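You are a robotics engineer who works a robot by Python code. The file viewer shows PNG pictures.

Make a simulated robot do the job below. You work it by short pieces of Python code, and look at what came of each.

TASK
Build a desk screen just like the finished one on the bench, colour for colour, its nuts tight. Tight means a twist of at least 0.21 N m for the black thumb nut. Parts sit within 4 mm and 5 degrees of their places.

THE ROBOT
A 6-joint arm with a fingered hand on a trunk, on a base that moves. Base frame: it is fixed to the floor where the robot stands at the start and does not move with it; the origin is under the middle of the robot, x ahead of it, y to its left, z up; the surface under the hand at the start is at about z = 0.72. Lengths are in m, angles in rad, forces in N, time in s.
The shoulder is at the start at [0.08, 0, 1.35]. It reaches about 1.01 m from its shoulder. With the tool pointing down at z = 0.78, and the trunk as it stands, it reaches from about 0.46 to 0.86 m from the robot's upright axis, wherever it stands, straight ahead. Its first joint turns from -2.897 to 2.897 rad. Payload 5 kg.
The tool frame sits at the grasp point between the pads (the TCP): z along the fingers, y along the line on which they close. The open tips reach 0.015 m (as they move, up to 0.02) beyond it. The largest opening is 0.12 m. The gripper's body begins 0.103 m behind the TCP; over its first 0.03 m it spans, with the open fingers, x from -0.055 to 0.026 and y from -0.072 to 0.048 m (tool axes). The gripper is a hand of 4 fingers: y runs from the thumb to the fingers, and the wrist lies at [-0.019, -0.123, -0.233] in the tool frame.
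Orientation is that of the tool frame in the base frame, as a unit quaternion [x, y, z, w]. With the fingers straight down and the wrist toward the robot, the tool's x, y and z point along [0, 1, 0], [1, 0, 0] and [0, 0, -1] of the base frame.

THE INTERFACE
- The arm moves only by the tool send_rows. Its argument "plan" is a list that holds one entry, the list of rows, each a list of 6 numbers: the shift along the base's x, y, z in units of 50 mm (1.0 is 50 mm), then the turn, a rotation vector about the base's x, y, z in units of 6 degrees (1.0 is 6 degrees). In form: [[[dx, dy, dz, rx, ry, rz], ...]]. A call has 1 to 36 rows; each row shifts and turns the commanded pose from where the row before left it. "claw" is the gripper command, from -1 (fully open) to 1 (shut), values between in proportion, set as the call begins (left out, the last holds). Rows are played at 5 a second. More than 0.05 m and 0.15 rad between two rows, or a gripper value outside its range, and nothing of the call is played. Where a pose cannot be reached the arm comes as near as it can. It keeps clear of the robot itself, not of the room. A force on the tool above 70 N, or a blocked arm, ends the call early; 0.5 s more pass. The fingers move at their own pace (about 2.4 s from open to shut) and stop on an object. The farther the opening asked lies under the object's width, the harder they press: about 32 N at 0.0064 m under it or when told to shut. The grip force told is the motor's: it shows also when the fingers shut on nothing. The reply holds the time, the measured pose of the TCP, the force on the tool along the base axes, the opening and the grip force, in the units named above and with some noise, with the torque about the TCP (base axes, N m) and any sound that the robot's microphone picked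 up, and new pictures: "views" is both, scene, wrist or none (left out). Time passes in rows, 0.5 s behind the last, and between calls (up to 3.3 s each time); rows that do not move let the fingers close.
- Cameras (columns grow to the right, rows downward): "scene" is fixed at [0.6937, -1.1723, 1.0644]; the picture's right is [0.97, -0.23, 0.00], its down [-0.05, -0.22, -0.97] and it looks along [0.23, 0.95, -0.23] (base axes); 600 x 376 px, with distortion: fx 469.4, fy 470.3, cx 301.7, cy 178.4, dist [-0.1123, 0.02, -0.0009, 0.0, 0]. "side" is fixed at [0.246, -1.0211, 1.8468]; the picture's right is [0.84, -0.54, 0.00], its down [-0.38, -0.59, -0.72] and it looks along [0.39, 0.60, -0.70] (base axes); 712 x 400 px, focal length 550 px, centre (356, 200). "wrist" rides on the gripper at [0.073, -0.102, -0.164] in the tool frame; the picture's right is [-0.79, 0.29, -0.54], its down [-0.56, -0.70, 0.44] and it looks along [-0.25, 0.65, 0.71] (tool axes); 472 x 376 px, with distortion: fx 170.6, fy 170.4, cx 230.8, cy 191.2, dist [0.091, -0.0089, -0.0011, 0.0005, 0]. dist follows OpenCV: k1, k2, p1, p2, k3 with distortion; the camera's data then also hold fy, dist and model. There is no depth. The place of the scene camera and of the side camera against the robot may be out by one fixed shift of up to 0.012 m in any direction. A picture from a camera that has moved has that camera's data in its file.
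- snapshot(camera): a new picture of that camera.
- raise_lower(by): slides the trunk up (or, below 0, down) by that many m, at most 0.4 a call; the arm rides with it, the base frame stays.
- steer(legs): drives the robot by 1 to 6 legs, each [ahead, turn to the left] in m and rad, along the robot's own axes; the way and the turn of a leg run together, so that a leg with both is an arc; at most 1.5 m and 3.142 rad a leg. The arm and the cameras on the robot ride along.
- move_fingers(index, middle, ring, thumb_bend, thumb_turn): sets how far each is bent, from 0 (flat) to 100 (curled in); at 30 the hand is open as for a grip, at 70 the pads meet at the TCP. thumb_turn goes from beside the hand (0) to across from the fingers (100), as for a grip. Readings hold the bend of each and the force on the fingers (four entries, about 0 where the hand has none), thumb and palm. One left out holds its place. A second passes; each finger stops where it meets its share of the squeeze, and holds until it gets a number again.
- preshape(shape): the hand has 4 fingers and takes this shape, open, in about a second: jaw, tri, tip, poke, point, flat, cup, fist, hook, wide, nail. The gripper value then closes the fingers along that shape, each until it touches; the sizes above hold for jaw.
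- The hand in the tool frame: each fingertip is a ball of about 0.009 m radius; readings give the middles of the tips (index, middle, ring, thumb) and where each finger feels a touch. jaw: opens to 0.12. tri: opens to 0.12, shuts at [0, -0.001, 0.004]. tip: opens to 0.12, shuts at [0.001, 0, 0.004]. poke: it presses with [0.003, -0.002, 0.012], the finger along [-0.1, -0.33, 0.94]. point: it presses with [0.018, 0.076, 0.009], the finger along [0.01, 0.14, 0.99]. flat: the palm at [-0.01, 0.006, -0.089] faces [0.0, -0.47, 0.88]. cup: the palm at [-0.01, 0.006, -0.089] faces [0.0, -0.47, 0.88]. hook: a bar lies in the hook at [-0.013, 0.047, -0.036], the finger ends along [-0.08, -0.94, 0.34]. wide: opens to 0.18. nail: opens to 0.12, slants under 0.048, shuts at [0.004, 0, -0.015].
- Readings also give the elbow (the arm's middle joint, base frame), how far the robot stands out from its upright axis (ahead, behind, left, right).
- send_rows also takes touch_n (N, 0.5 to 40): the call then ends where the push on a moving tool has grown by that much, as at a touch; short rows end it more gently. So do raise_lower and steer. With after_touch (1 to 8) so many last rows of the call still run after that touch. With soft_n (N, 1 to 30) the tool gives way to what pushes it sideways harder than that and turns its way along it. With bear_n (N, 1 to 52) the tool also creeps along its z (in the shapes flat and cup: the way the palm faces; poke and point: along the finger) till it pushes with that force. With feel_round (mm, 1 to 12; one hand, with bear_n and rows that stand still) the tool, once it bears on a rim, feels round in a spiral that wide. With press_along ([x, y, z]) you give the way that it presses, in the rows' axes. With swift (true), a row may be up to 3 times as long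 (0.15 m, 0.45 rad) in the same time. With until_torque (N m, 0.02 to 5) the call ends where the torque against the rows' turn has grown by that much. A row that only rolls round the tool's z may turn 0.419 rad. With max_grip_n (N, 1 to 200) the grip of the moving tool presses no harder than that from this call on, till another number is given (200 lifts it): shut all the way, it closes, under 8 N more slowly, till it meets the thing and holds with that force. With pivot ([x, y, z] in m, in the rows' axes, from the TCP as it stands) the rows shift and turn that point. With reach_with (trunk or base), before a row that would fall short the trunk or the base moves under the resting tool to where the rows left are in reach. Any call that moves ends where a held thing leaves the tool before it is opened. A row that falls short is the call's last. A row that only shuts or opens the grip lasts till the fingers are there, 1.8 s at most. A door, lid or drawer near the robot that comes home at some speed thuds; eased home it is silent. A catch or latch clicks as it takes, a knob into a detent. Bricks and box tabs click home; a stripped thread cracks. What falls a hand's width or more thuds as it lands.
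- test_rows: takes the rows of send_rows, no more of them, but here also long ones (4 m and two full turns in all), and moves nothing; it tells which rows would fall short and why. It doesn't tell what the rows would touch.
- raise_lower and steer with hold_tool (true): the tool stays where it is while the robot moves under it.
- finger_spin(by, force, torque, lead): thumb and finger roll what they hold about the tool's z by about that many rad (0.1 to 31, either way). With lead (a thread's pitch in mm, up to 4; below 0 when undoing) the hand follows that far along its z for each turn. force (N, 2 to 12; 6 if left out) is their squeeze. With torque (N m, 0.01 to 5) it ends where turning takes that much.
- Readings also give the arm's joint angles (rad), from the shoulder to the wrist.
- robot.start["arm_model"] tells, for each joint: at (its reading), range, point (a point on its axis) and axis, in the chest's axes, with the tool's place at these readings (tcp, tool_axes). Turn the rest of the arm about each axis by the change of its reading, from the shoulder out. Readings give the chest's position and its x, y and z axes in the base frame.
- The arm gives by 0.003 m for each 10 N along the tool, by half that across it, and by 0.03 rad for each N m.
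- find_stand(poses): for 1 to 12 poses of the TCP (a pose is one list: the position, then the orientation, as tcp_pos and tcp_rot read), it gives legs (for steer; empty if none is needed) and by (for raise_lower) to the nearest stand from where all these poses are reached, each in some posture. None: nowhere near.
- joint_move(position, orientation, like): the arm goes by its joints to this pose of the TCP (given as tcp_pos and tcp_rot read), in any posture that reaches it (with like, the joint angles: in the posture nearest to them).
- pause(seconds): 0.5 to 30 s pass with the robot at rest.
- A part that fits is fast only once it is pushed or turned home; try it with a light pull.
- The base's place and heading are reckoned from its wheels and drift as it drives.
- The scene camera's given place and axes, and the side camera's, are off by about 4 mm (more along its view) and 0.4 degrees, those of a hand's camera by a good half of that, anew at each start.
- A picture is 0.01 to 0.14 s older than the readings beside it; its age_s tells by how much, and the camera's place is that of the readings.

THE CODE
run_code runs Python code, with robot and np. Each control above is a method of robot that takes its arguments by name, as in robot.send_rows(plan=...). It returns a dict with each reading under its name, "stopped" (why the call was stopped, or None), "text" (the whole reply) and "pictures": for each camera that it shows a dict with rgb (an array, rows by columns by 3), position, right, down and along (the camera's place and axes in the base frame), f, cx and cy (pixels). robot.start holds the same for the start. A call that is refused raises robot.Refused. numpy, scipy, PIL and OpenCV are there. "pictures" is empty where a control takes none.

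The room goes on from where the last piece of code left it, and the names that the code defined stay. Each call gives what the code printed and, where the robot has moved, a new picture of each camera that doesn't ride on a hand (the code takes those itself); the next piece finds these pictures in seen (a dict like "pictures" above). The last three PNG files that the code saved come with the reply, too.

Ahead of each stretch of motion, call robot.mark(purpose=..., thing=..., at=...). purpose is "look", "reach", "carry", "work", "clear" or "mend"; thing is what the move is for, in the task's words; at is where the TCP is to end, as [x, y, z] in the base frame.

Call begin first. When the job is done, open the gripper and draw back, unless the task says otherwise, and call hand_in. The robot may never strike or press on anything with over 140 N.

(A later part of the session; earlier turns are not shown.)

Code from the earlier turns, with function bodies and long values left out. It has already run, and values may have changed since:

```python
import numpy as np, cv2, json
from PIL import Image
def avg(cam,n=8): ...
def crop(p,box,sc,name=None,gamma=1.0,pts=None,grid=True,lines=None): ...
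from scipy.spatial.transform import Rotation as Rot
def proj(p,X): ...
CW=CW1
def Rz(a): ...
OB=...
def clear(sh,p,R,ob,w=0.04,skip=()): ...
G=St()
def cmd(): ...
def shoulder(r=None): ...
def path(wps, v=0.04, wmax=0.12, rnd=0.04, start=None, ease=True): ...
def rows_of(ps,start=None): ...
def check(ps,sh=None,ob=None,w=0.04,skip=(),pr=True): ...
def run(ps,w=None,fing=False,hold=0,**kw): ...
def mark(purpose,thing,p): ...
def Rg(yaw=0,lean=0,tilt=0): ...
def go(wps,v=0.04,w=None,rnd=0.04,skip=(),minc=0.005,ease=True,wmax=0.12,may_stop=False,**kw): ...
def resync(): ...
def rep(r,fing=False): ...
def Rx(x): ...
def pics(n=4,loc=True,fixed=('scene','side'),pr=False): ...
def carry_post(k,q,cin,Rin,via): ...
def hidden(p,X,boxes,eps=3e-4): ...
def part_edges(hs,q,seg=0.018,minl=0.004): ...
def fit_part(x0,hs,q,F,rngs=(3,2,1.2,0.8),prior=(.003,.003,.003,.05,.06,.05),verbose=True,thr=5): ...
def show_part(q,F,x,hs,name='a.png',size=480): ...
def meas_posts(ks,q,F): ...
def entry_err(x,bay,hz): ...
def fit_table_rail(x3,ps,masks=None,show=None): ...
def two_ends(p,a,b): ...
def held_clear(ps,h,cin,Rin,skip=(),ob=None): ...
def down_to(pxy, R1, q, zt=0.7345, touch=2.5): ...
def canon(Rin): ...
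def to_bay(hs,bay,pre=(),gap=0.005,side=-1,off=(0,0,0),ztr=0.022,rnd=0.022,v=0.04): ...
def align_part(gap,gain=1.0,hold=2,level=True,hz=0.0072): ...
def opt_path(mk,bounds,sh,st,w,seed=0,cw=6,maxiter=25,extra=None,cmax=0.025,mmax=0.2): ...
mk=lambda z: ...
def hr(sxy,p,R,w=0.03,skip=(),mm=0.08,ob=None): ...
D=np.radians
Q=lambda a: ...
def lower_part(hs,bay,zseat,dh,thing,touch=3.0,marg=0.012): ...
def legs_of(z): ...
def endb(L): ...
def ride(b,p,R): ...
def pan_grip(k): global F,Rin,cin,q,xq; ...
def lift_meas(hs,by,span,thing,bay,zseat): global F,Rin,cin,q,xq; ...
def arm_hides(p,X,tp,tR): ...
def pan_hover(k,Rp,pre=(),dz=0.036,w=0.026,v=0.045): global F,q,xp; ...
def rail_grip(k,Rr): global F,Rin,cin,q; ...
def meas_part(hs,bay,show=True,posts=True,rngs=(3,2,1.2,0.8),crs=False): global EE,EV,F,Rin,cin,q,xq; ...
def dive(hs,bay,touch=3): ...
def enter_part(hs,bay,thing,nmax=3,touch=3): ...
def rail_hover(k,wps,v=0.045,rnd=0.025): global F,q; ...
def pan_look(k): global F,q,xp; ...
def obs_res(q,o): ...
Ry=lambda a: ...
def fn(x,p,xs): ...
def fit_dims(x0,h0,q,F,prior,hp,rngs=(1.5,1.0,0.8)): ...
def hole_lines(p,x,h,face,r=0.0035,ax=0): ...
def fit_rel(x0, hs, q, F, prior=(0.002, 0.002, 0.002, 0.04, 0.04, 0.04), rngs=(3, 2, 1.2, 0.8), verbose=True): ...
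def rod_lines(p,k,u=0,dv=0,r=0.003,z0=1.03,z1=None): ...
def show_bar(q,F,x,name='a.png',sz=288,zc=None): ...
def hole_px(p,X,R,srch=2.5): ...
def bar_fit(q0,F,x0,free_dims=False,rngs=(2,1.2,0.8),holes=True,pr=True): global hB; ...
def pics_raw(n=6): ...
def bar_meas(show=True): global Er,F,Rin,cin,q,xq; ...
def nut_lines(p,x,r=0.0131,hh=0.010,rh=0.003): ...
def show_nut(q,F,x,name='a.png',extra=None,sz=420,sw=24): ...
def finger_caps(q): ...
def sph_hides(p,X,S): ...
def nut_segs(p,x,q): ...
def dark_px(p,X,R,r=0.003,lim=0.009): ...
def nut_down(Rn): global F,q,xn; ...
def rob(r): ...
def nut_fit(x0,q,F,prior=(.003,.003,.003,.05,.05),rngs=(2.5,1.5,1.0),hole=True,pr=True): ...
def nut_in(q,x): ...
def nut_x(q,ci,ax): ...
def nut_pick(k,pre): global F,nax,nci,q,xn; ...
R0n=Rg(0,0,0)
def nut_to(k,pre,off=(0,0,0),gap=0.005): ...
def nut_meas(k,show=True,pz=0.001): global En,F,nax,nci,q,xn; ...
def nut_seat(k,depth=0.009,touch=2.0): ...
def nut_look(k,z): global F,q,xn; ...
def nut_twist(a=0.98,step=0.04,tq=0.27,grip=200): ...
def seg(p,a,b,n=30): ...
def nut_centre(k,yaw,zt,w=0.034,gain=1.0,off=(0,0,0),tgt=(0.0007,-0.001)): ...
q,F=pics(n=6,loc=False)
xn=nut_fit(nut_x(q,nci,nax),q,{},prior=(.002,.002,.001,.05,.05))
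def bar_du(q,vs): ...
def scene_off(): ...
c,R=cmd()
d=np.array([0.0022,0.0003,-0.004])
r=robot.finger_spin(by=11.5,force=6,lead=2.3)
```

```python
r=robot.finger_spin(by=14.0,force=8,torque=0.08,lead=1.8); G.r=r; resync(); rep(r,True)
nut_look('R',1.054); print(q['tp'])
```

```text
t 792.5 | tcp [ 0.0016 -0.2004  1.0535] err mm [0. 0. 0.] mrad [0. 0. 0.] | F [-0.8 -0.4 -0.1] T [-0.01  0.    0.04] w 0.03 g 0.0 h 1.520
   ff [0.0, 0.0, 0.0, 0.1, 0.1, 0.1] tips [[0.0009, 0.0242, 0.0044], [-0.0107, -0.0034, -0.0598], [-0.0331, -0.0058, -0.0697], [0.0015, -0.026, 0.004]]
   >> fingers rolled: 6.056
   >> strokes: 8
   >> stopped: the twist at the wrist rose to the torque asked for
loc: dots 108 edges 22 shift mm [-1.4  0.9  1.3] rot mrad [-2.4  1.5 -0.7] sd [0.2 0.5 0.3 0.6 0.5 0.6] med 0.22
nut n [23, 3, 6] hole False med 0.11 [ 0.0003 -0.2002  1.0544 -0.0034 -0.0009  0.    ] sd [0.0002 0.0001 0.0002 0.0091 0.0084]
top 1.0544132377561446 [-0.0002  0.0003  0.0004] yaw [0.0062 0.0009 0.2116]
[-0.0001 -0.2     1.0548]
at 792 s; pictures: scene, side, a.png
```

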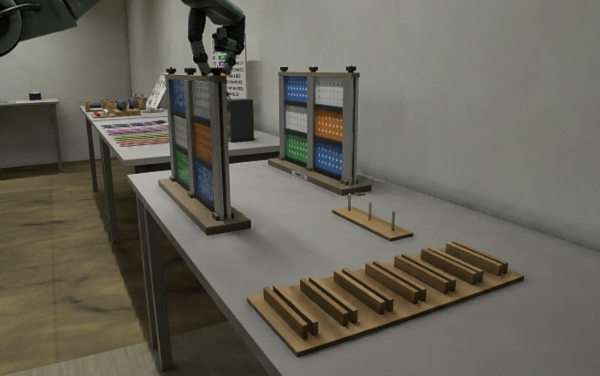

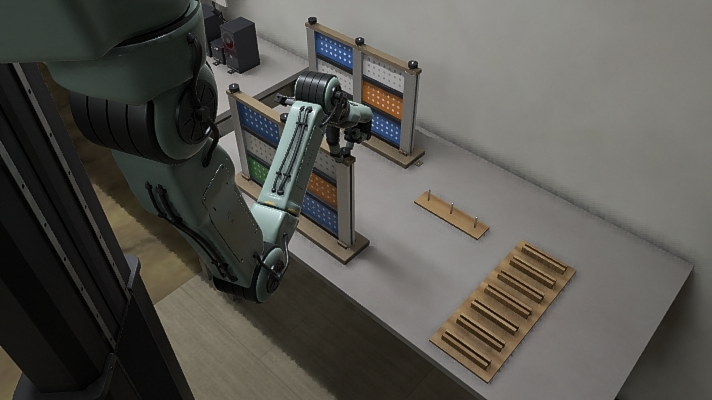

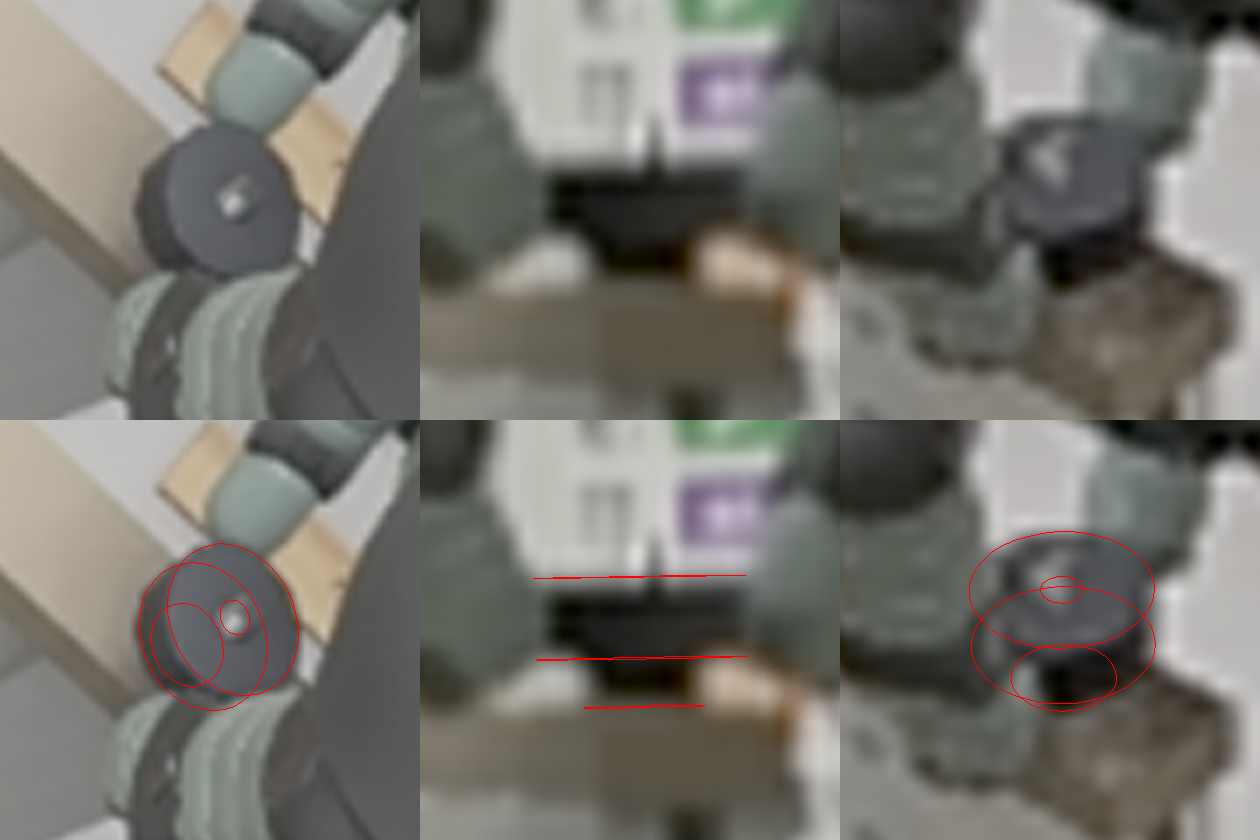

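```python
r=nut_twist(a=0.81,step=0.03,tq=0.26)
print(r['text'])
```

```text
t 794.2 | tcp [ 0.0014 -0.2004  1.0531] err mm [-0.3  0.  -0.4] mrad [-0.1 -0.2 -1.2] | F [-0.7 -0.2 -0.1] T [ 0.01 -0.   -0.04] w 0.0183 g 31.9 h 1.520
   ff [29.0, 0.1, 0.1, 0.0, 30.4, 0.1] tips [[0.0018, 0.018, 0.0043], [-0.0117, -0.003, -0.0681], [-0.0324, -0.0071, -0.0758], [0.0001, -0.0204, 0.0026]]
   >> touch: [[0.0021, 0.0118, 0.0046], -, -, [0.0004, -0.0135, 0.0031]]
t 800.1 | tcp [ 0.0001 -0.1991  1.0542] err mm [-1.6  1.4  0.8] mrad [-6.3 -0.   5.8] | F [ 0.  -0.3  1.1] T [ 0.01 -0.01  0.22] w 0.0181 g 32.0 h 1.520
   ff [32.7, 0.0, 0.0, 0.0, 32.6, 0.0] tips [[0.0006, 0.0176, 0.0045], [-0.0117, -0.0027, -0.0692], [-0.0331, -0.0053, -0.0782], [-0.001, -0.0205, 0.0029]]
   >> touch: [[0.0011, 0.0133, 0.0057], -, -, [0.0, -0.0131, 0.0031]]
turned -0.8042002435177664 torque 0.21999759245944922 before -0.03999974590788969
t: 800.1
tcp_pos: [0.7496, -0.1897, 1.0558]
tcp_rot: [0.811, 0.585, 0.002, 0.001]
wrist_force: [0.1, -0.3, 1.1]
ft_torque: [0.01, -0.01, 0.22]
gripper_width: 0.0181
finger_force: 32.0
shape: tip
bend: [64.0, 100.0, 100.0, 63.0, 100.0]
finger forces: [32.7, 0.0, 0.0, 0.0, 32.6, 0.0]
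fingertips: [[0.0006, 0.0176, 0.0045], [-0.0117, -0.0027, -0.0692], [-0.0331, -0.0053, -0.0782], [-0.001, -0.0205, 0.0029]]
touch: [[0.0011, 0.0133, 0.0057], -, -, [0.0, -0.0131, 0.0031]]
joint angles: [-1.333, 0.262, 0.0, 1.871, -0.607, -1.791, 0.927]
elbow: [0.4191, -0.4016, 1.1372]
joints allow a turn about the tool's z of: [0.349, -2.443]
trunk travel left (down, up): [-0.801, 0.039]
robot x, y, heading: [0.2544, -0.4724, -0.485]
stands out: [0.36, 0.296, 0.549, 0.338]
chest position: [0.255, -0.4709, 1.5217]
chest axes: [[0.8832, -0.469, 0.0], [0.469, 0.8832, -0.0001], [0.0001, 0.0001, 1.0]]
at 800 s; pictures: scene, side
```

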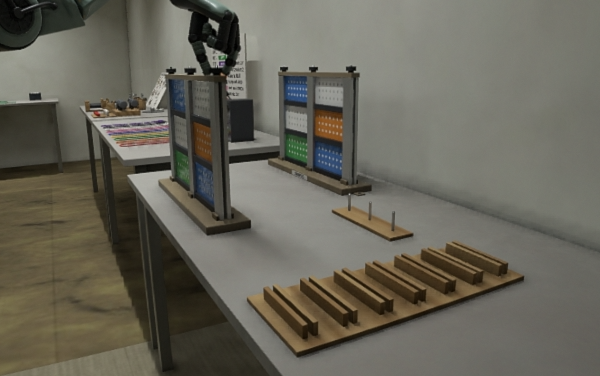

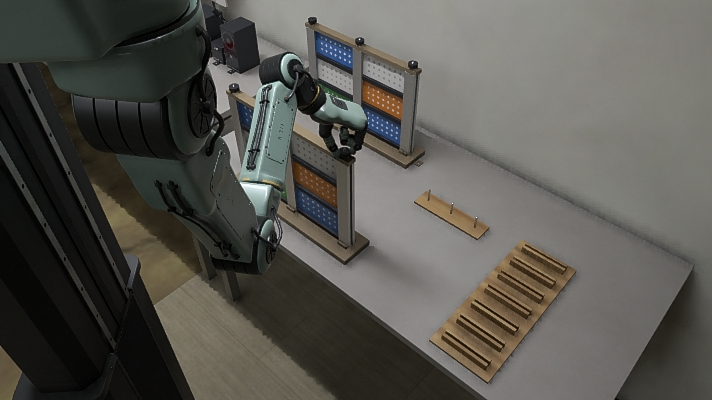

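```python
q,F=pics(n=8,pr=True); print(q['tp'])
sc=dict(CW['scene'],rgb=avg('scene',12)['rgb']); sd=dict(CW['side'],rgb=avg('side',12)['rgb'])
a=crop(sc,(196,52,240,90),14,gamma=0.6); b=crop(sd,(324,134,368,172),14,gamma=0.6)
im=Image.new('RGB',(1232,532)); im.paste(a,(0,0)); im.paste(b,(616,0)); im.save('a.png')
crop(q,(180,195,270,285),10,'b.png',gamma=0.6)
for nail in ([0.0036,0.0176+0.0035,0.0045+0.0116],[0.002,-0.0205-0.0035,0.0029+0.0116]):
    print([np.round(q['tp']+Rz(-a_)@q['tR']@np.array(nail),4) for a_ in(0,0.15,0.3)])
```

```text
loc: dots 39 edges 17 shift mm [-0.4 -0.9  0.7] rot mrad [-0.3  1.   0.9] sd [0.2 0.5 0.4 0.8 0.6 0.8] med 0.32
[-0.0003 -0.2     1.0549]
[array([ 0.0193, -0.2088,  1.0389]), array([ 0.0177, -0.2116,  1.0389]), array([ 0.0158, -0.2142,  1.0389])]
[array([-0.0191, -0.185 ,  1.0403]), array([-0.0166, -0.1824,  1.0403]), array([-0.0138, -0.1801,  1.0403])]
at 800 s; pictures: a.png, b.png
```

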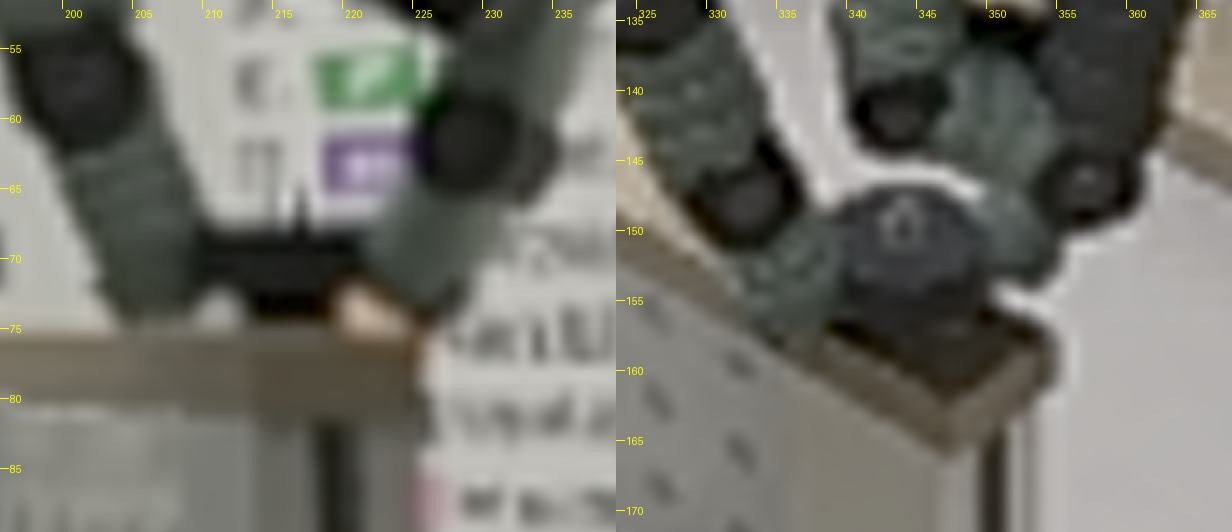

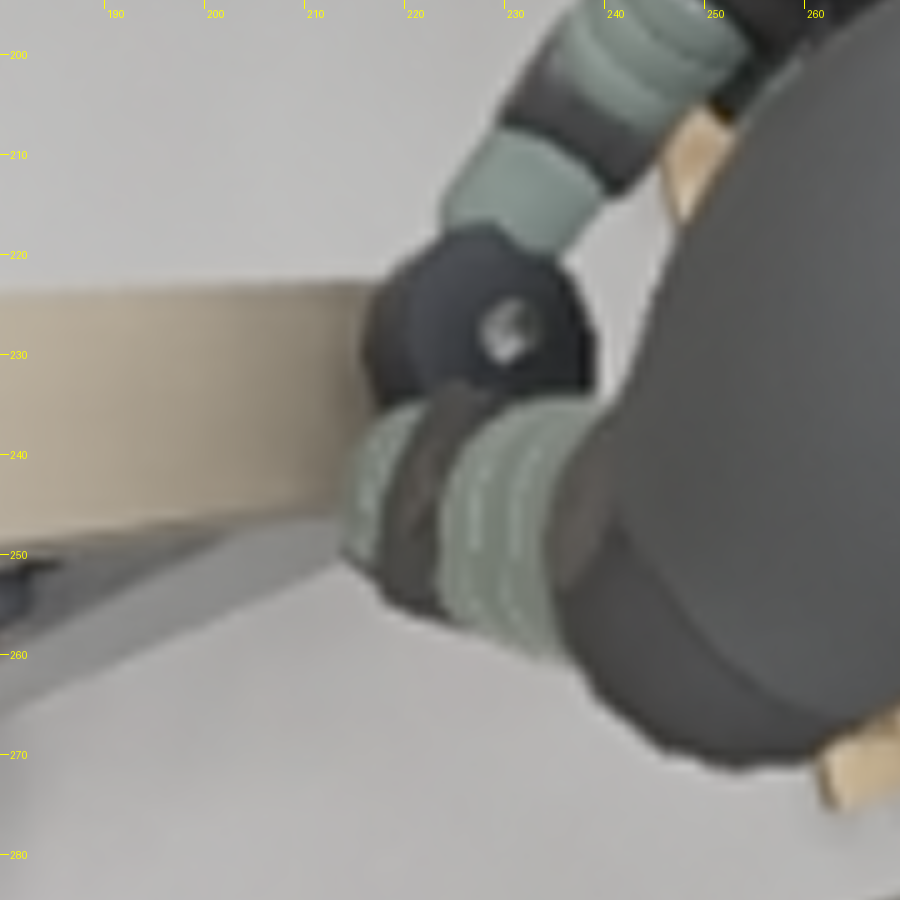

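```python
c,R=cmd(); a=0.29; n=7
ps=[(c,Rz(-a*(i+1)/n)@R) for i in range(n)]; check(ps,w=0.02)
r=run(ps,until_torque=0.11,hold=2,fing=True); print(r['text'])
print('turned',Rot.from_matrix(G.now[1]@R.T).as_rotvec()[2])
```

```text
rows 7 clear 0.017 rodR/17 at row 0; joint margin 0.07 at row 6
t 802.3 | tcp [ 0.     -0.2005  1.0546] err mm [0. 0. 0.] mrad [0. 0. 0.] | F [-0.7 -0.7  1. ] T [-0.07 -0.07  0.32] w 0.0174 g 32.0 h 1.520
   ff [30.8, 0.0, 0.1, 0.0, 31.5, 0.1] tips [[0.0028, 0.0176, 0.0051], [-0.0112, -0.0028, -0.07], [-0.0331, -0.0053, -0.0782], [-0.0022, -0.0205, 0.0034]]
   >> touch: [[0.0021, 0.0129, 0.0052], -, -, [0.0, -0.0132, 0.0033]]
   >> stopped in row 7: the torque grew by the amount asked; the commanded pose is now the measured one
t: 802.3
tcp_pos: [0.7495, -0.1899, 1.0563]
tcp_rot: [0.874, 0.486, 0.004, 0.001]
wrist_force: [-0.5, -0.9, 1.0]
ft_torque: [-0.05, -0.09, 0.32]
gripper_width: 0.0174
finger_force: 32.0
shape: tip
bend: [64.0, 100.0, 100.0, 63.0, 100.0]
finger forces: [30.8, 0.0, 0.1, 0.0, 31.5, 0.1]
fingertips: [[0.0028, 0.0176, 0.0051], [-0.0112, -0.0028, -0.07], [-0.0331, -0.0053, -0.0782], [-0.0022, -0.0205, 0.0034]]
touch: [[0.0021, 0.0129, 0.0052], -, -, [0.0, -0.0132, 0.0033]]
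joint angles: [-1.36, 0.319, 0.0, 1.784, -0.688, -1.902, 1.133]
elbow: [0.4319, -0.3806, 1.1465]
joints allow a turn about the tool's z of: [0.175, -2.618]
trunk travel left (down, up): [-0.801, 0.039]
robot x, y, heading: [0.2544, -0.4724, -0.485]
stands out: [0.357, 0.296, 0.577, 0.338]
chest position: [0.2548, -0.4711, 1.5217]
chest axes: [[0.8832, -0.4689, 0.0], [0.4689, 0.8832, 0.0001], [-0.0001, -0.0001, 1.0]]
stopped in row 7: the torque grew by the amount asked; the commanded pose is now the measured one
turned -0.23074087679428168
at 802 s; pictures: scene, side
```

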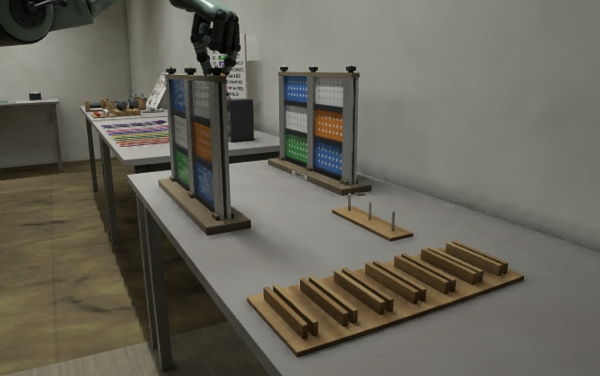

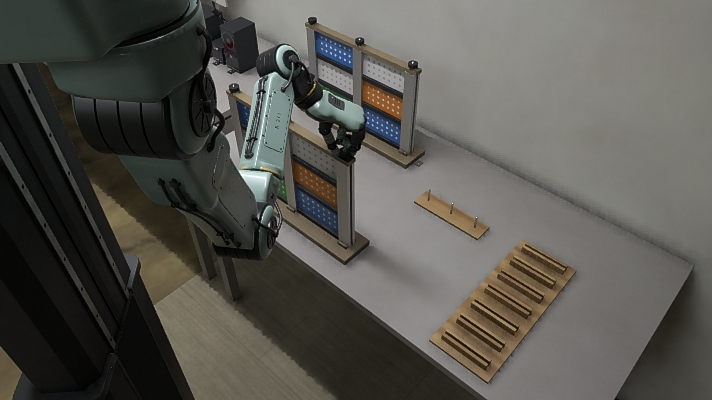

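```python
OB['nutR']=(np.array([0,-0.2,1.046]),np.array([.014,.014,.008]))
c,R=cmd()
pe=np.array([0.0,-0.42,1.11])
wps=[(c+[0,0,0.024],Rg(D(-36))),([0.005,-0.25,1.10],Rg(D(-12))),(pe,Rg(D(5)))]
ps=path(wps,0.035,0.12,0.02)
for p,R_ in ps: print(np.round(p,3),round(np.degrees(Rot.from_matrix(R_@R0n.T).as_rotvec()[2])),'%.3f %.2f %s'%clear(shoulder(),p,R_,OB,0.06))
t=robot.test_rows(plan=[rows_of(ps)]); print(t['text']); assert 'every row is in reach' in t['text']
mark('clear','thumb nut',pe)
r=run([],w=0.042,hold=1,max_grip_n=200,fing=True)
assert r['gripper_width']>0.034
go(wps,v=0.035,wmax=0.12,rnd=0.02,w=0.12,hold=1,fing=True)
sc=dict(CW['scene'],rgb=avg('scene',16)['rgb']); sd=dict(CW['side'],rgb=avg('side',16)['rgb'])
a=crop(sc,(158,58,238,88),14,gamma=0.7); b=crop(sc,(275,58,365,88),14*80/90,gamma=0.7)
im=Image.new('RGB',(1120,800)); im.paste(a,(0,0)); im.paste(b,(0,425)); im.save('a.png')
crop(sd,(215,5,435,275),4,'b.png',gamma=0.8)
q,F=pics(n=6,loc=False); crop(q,(0,0,472,376),2.5,'c.png',gamma=0.8)
```

```text
[ 0.    -0.2    1.061] -44 0.026 0.11 nutR/17
[ 0.    -0.201  1.074] -38 0.038 0.13 nutR/17
[ 0.001 -0.21   1.083] -31 0.046 0.17 nutR/17
[ 0.002 -0.224  1.089] -25 0.052 0.20 rodR/17
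[ 0.004 -0.237  1.095] -18 0.058 0.24 nutR/17
[ 0.005 -0.255  1.1  ] -12 0.069 0.26 nutR/17
[ 0.004 -0.286  1.102] -8 0.090 0.28 nutR/17
[ 0.003 -0.319  1.104] -5 0.115 0.29 nutR/20
[ 0.002 -0.353  1.106] -2 0.141 0.29 nutR/20
[ 0.001 -0.386  1.108] 2 0.168 0.28 nutR/20
[ 0.    -0.41   1.109] 4 0.187 0.27 top/20
[ 0.   -0.42  1.11] 5 0.195 0.27 top/20
every row is in reach
fingertips at the last pose, as now bent (base frame): [[0.824, -0.393, 1.106], [0.809, -0.414, 1.181], [0.814, -0.435, 1.189], [0.79, -0.411, 1.108]]
t 804.0 | tcp [ 0.0008 -0.199   1.0539] err mm [ 0.8  1.5 -0.7] mrad [ 1.5  0.8 -7.6] | F [-0.5 -0.4  0.2] T [-0.02  0.01  0.02] w 0.0418 g 0.1 h 1.520
   ff [0.0, 0.0, 0.0, 0.0, 0.0, 0.0] tips [[0.0002, 0.0301, 0.0051], [-0.0107, -0.0054, -0.0563], [-0.0328, -0.0098, -0.0667], [0.0, -0.0303, 0.0031]]
rows 12 clear 0.040 nutR/17 at row 0; joint margin 0.11 at row 0
t 806.7 | tcp [-0.0002 -0.4182  1.1107] err mm [-0.2  1.8  0.7] mrad [  3.   -0.8 -13.2] | F [-0.1 -0.3  0.4] T [-0.02 -0.04  0.01] w 0.1086 g 0.1 h 1.520
   ff [0.0, 0.1, 0.1, 0.0, 0.0, 0.0] tips [[0.0002, 0.068, 0.0027], [-0.0112, -0.0035, -0.0555], [-0.0331, -0.0078, -0.0653], [0.0002, -0.0697, 0.0025]]
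at 814 s; pictures: scene, side, a.png, b.png, c.png
```

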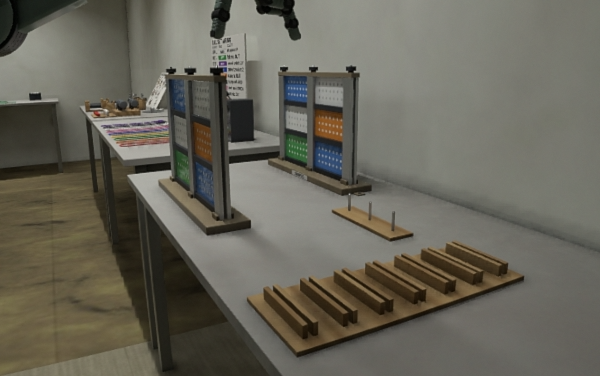

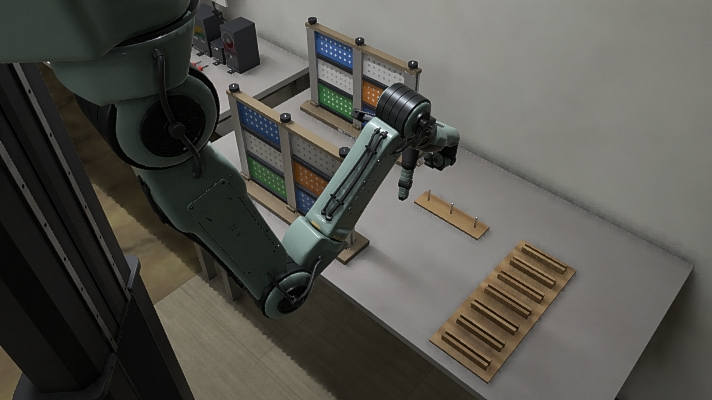

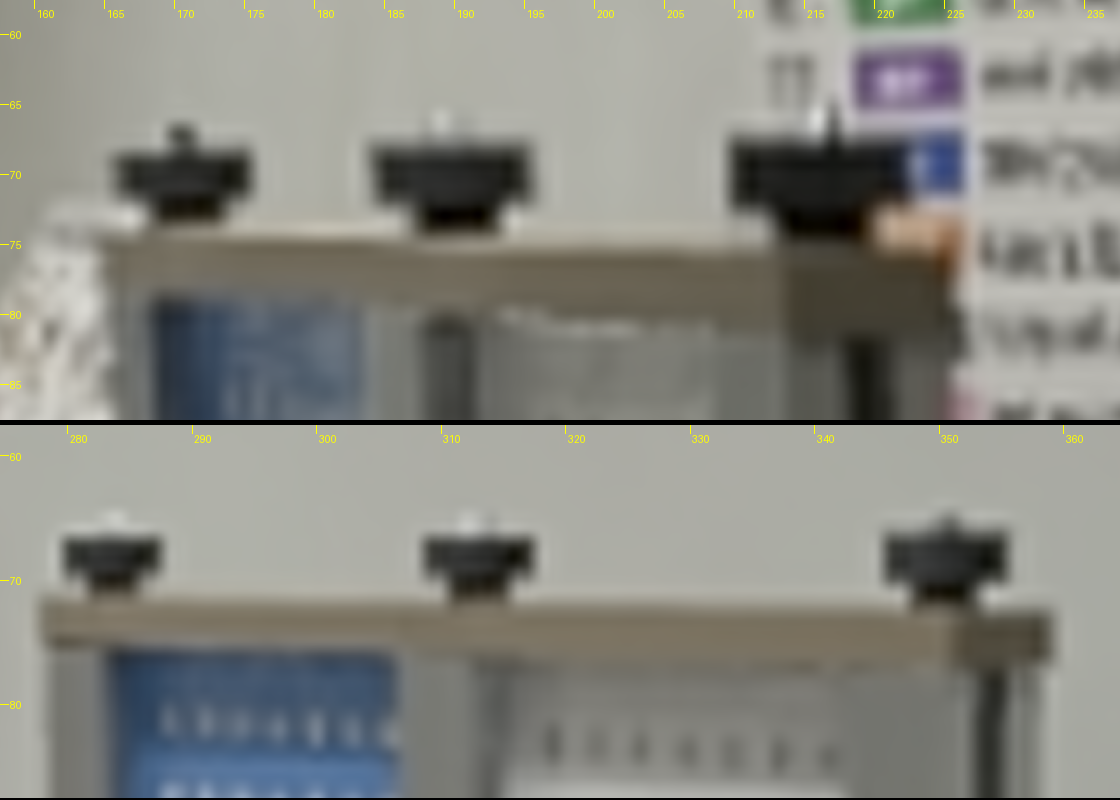

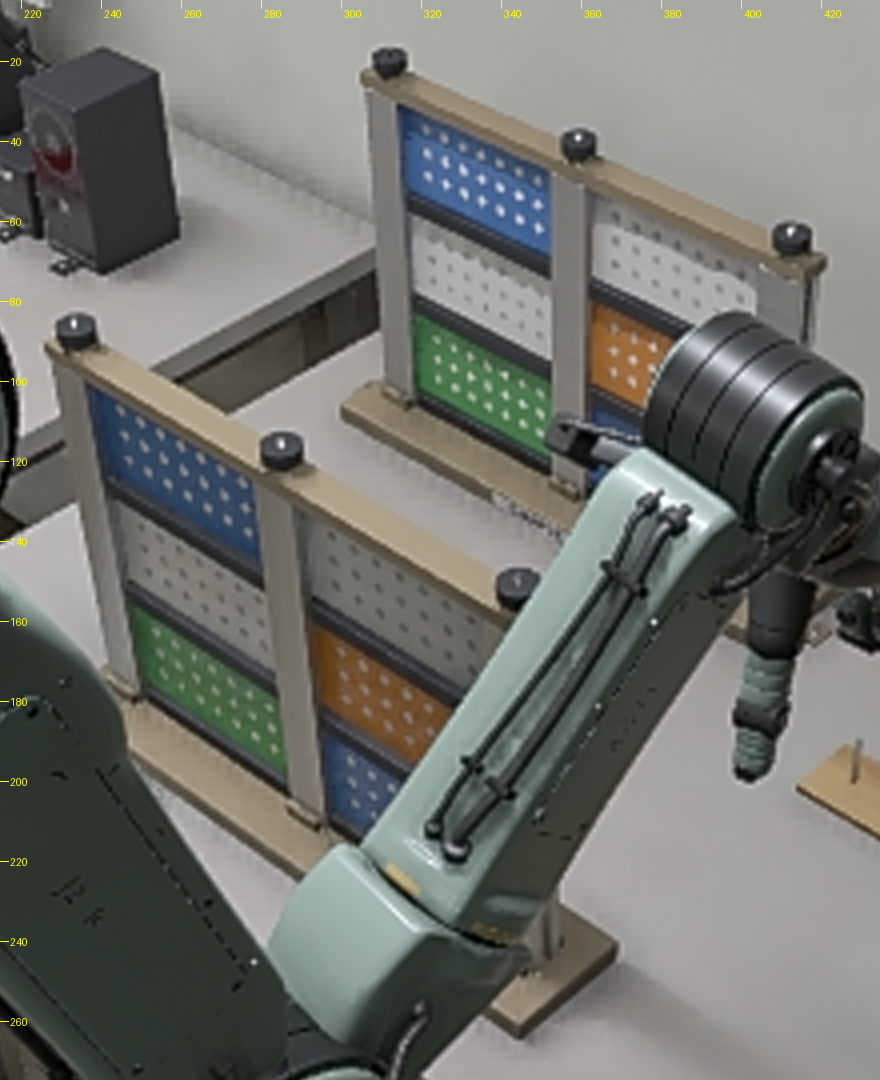

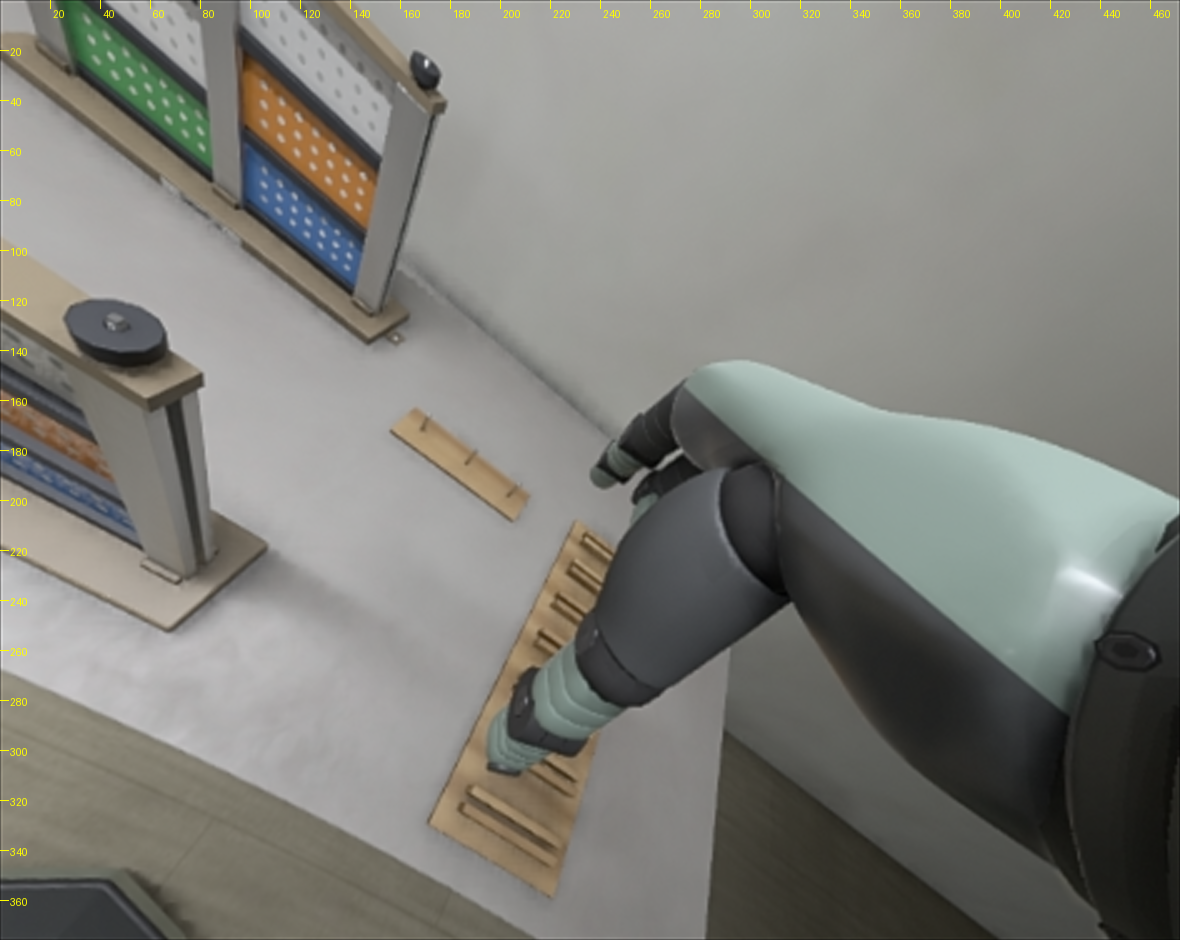

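```python
g=sc['rgb'].astype(float).mean(2)
def zs_at(u,v):
    out=[]
    for name,z,du in (('nut top',1.054,0.007),):
        pass
    p=proj(sc,np.array([[u,v,1.054],[u,v,1.0376],[u,v,1.0264]])); x=int(round(p[0,0]))
    mm=(1.054-1.0264)/(p[2,1]-p[0,1])*1e3
    print('u',u,'v',v,'model rows',np.round(p[:,1],2),'mm/px %.2f'%mm)
    y0=int(p[0,1])-2
    for dx in (-2,2): print('   ',y0,np.round(g[y0:y0+18,x+dx]).astype(int))
for v in (0.2,0,-0.2): zs_at(0,v)
for v in (0.323,0.123,-0.077): zs_at(0.409,v)
def col(p,u,v,z):
    P=np.array([[u-0.003,v+dv,z+dz] for dv in np.linspace(-0.05,0.03,21) for dz in np.linspace(-0.025,0.015,9)]); px=np.round(proj(p,P)).astype(int)
    return np.median(p['rgb'][px[:,1],px[:,0]],0).round()
for nm,u,v0 in(('mine',0,0),('sample',0.409,0.123)):
    for bay,dv in(('left',0.11),('right',-0.08)):
        print(nm,bay,[tuple(int(t) for t in col(sc,u,v0+dv,z)) for z in (0.792,0.888,0.985)])
crop(sc,(150,55,380,240),5,'a.png',gamma=0.7)
```

```text
u 0 v 0.2 model rows [68.15 74.17 78.26] mm/px 2.73
    66 [142 142 125  40  23  24  17  30  73  75  73  75  69  39  25  27  30  31]
    66 [146 148 105  29  13  16  17  39 105  76  73  74  74  61  45  46  45  46]
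u 0 v 0 model rows [67.82 74.79 79.53] mm/px 2.36
    65 [145 143 122  68  23  21  22  16  11  35  91  71  71  73  74  66  46  50]
    65 [148 149 135  66  17  15  16   9   3  39 107  73  69  70  67  60  58  60]
u 0 v -0.2 model rows [67.44 75.7  81.32] mm/px 1.99
    65 [137 147 103  33   9  12  11   9   1   8  34  43  37  37  36  37  38  46]
    65 [159 163 112  36   9  11  11  10   1   2  25  36  33  34  33  32  29  19]
u 0.409 v 0.323 model rows [66.65 71.6  74.96] mm/px 3.32
    64 [147 152 151  49  28  27  30  57  80  79  81  66  80  82  83  83  83  84]
    64 [147 150 147  41  10  34  82 102  91  83  85  76  36  37  40  39  40  41]
u 0.409 v 0.123 model rows [66.52 72.06 75.84] mm/px 2.96
    64 [143 148 140  46  28  29  30  41  64  78  79  79  77  87  89  89  88  88]
    64 [145 147 138  40  11  15  25  49  73  81  81  81  67  55  57  57  58  60]
u 0.409 v -0.077 model rows [66.48 72.79 77.08] mm/px 2.60
    64 [143 147 106  42  32  32  36  51  56  76  75  76  76  83  82  81  81  81]
    64 [142 130  75  24  17  18  12  12  32  51  45  44  44  53  73  78  86  87]
mine left [(70, 92, 62), (101, 100, 92), (53, 67, 83)]
mine right [(65, 75, 89), (91, 59, 27), (93, 93, 85)]
sample left [(59, 102, 60), (150, 150, 144), (56, 84, 127)]
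sample right [(53, 77, 114), (138, 88, 42), (149, 150, 145)]
at 814 s; pictures: a.png
```

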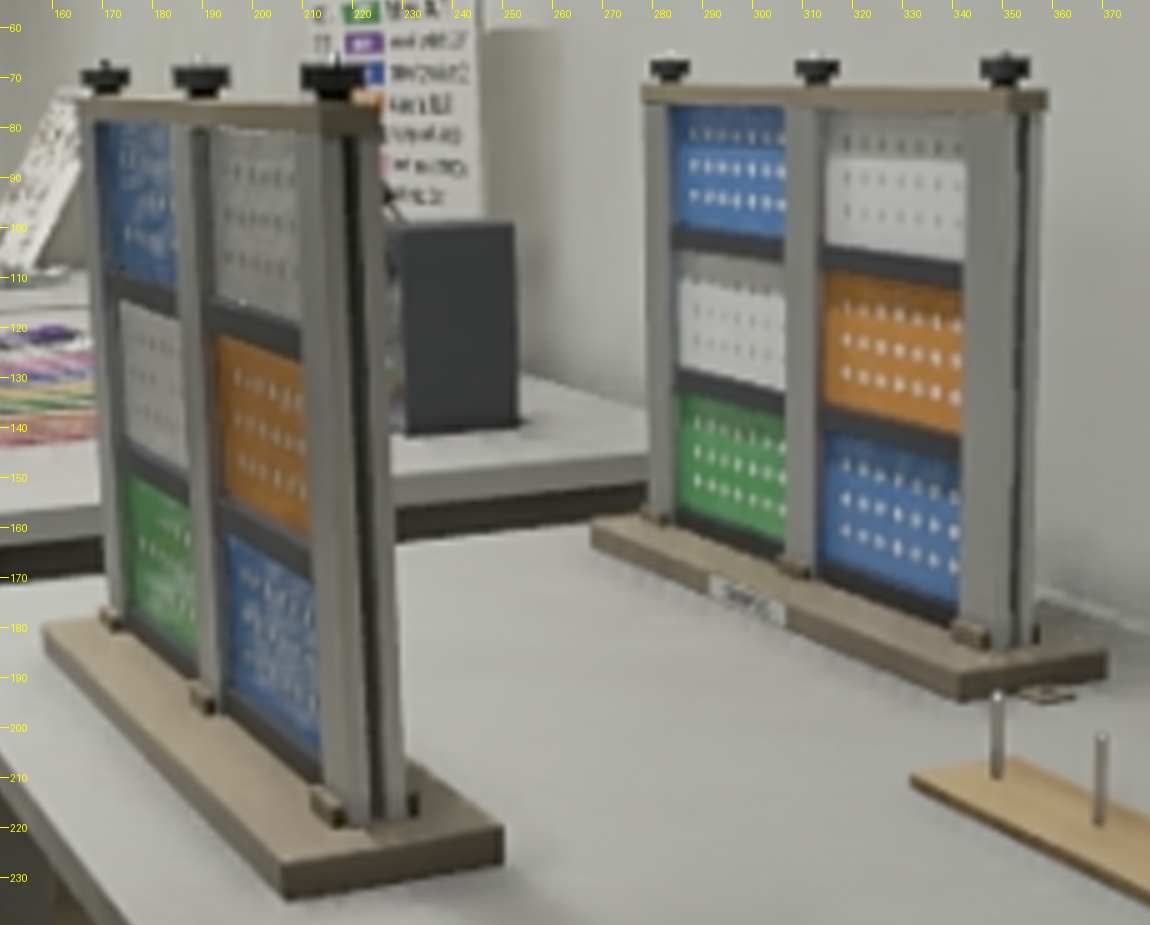

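Request:
hand_in()

```text
Handed in.
```

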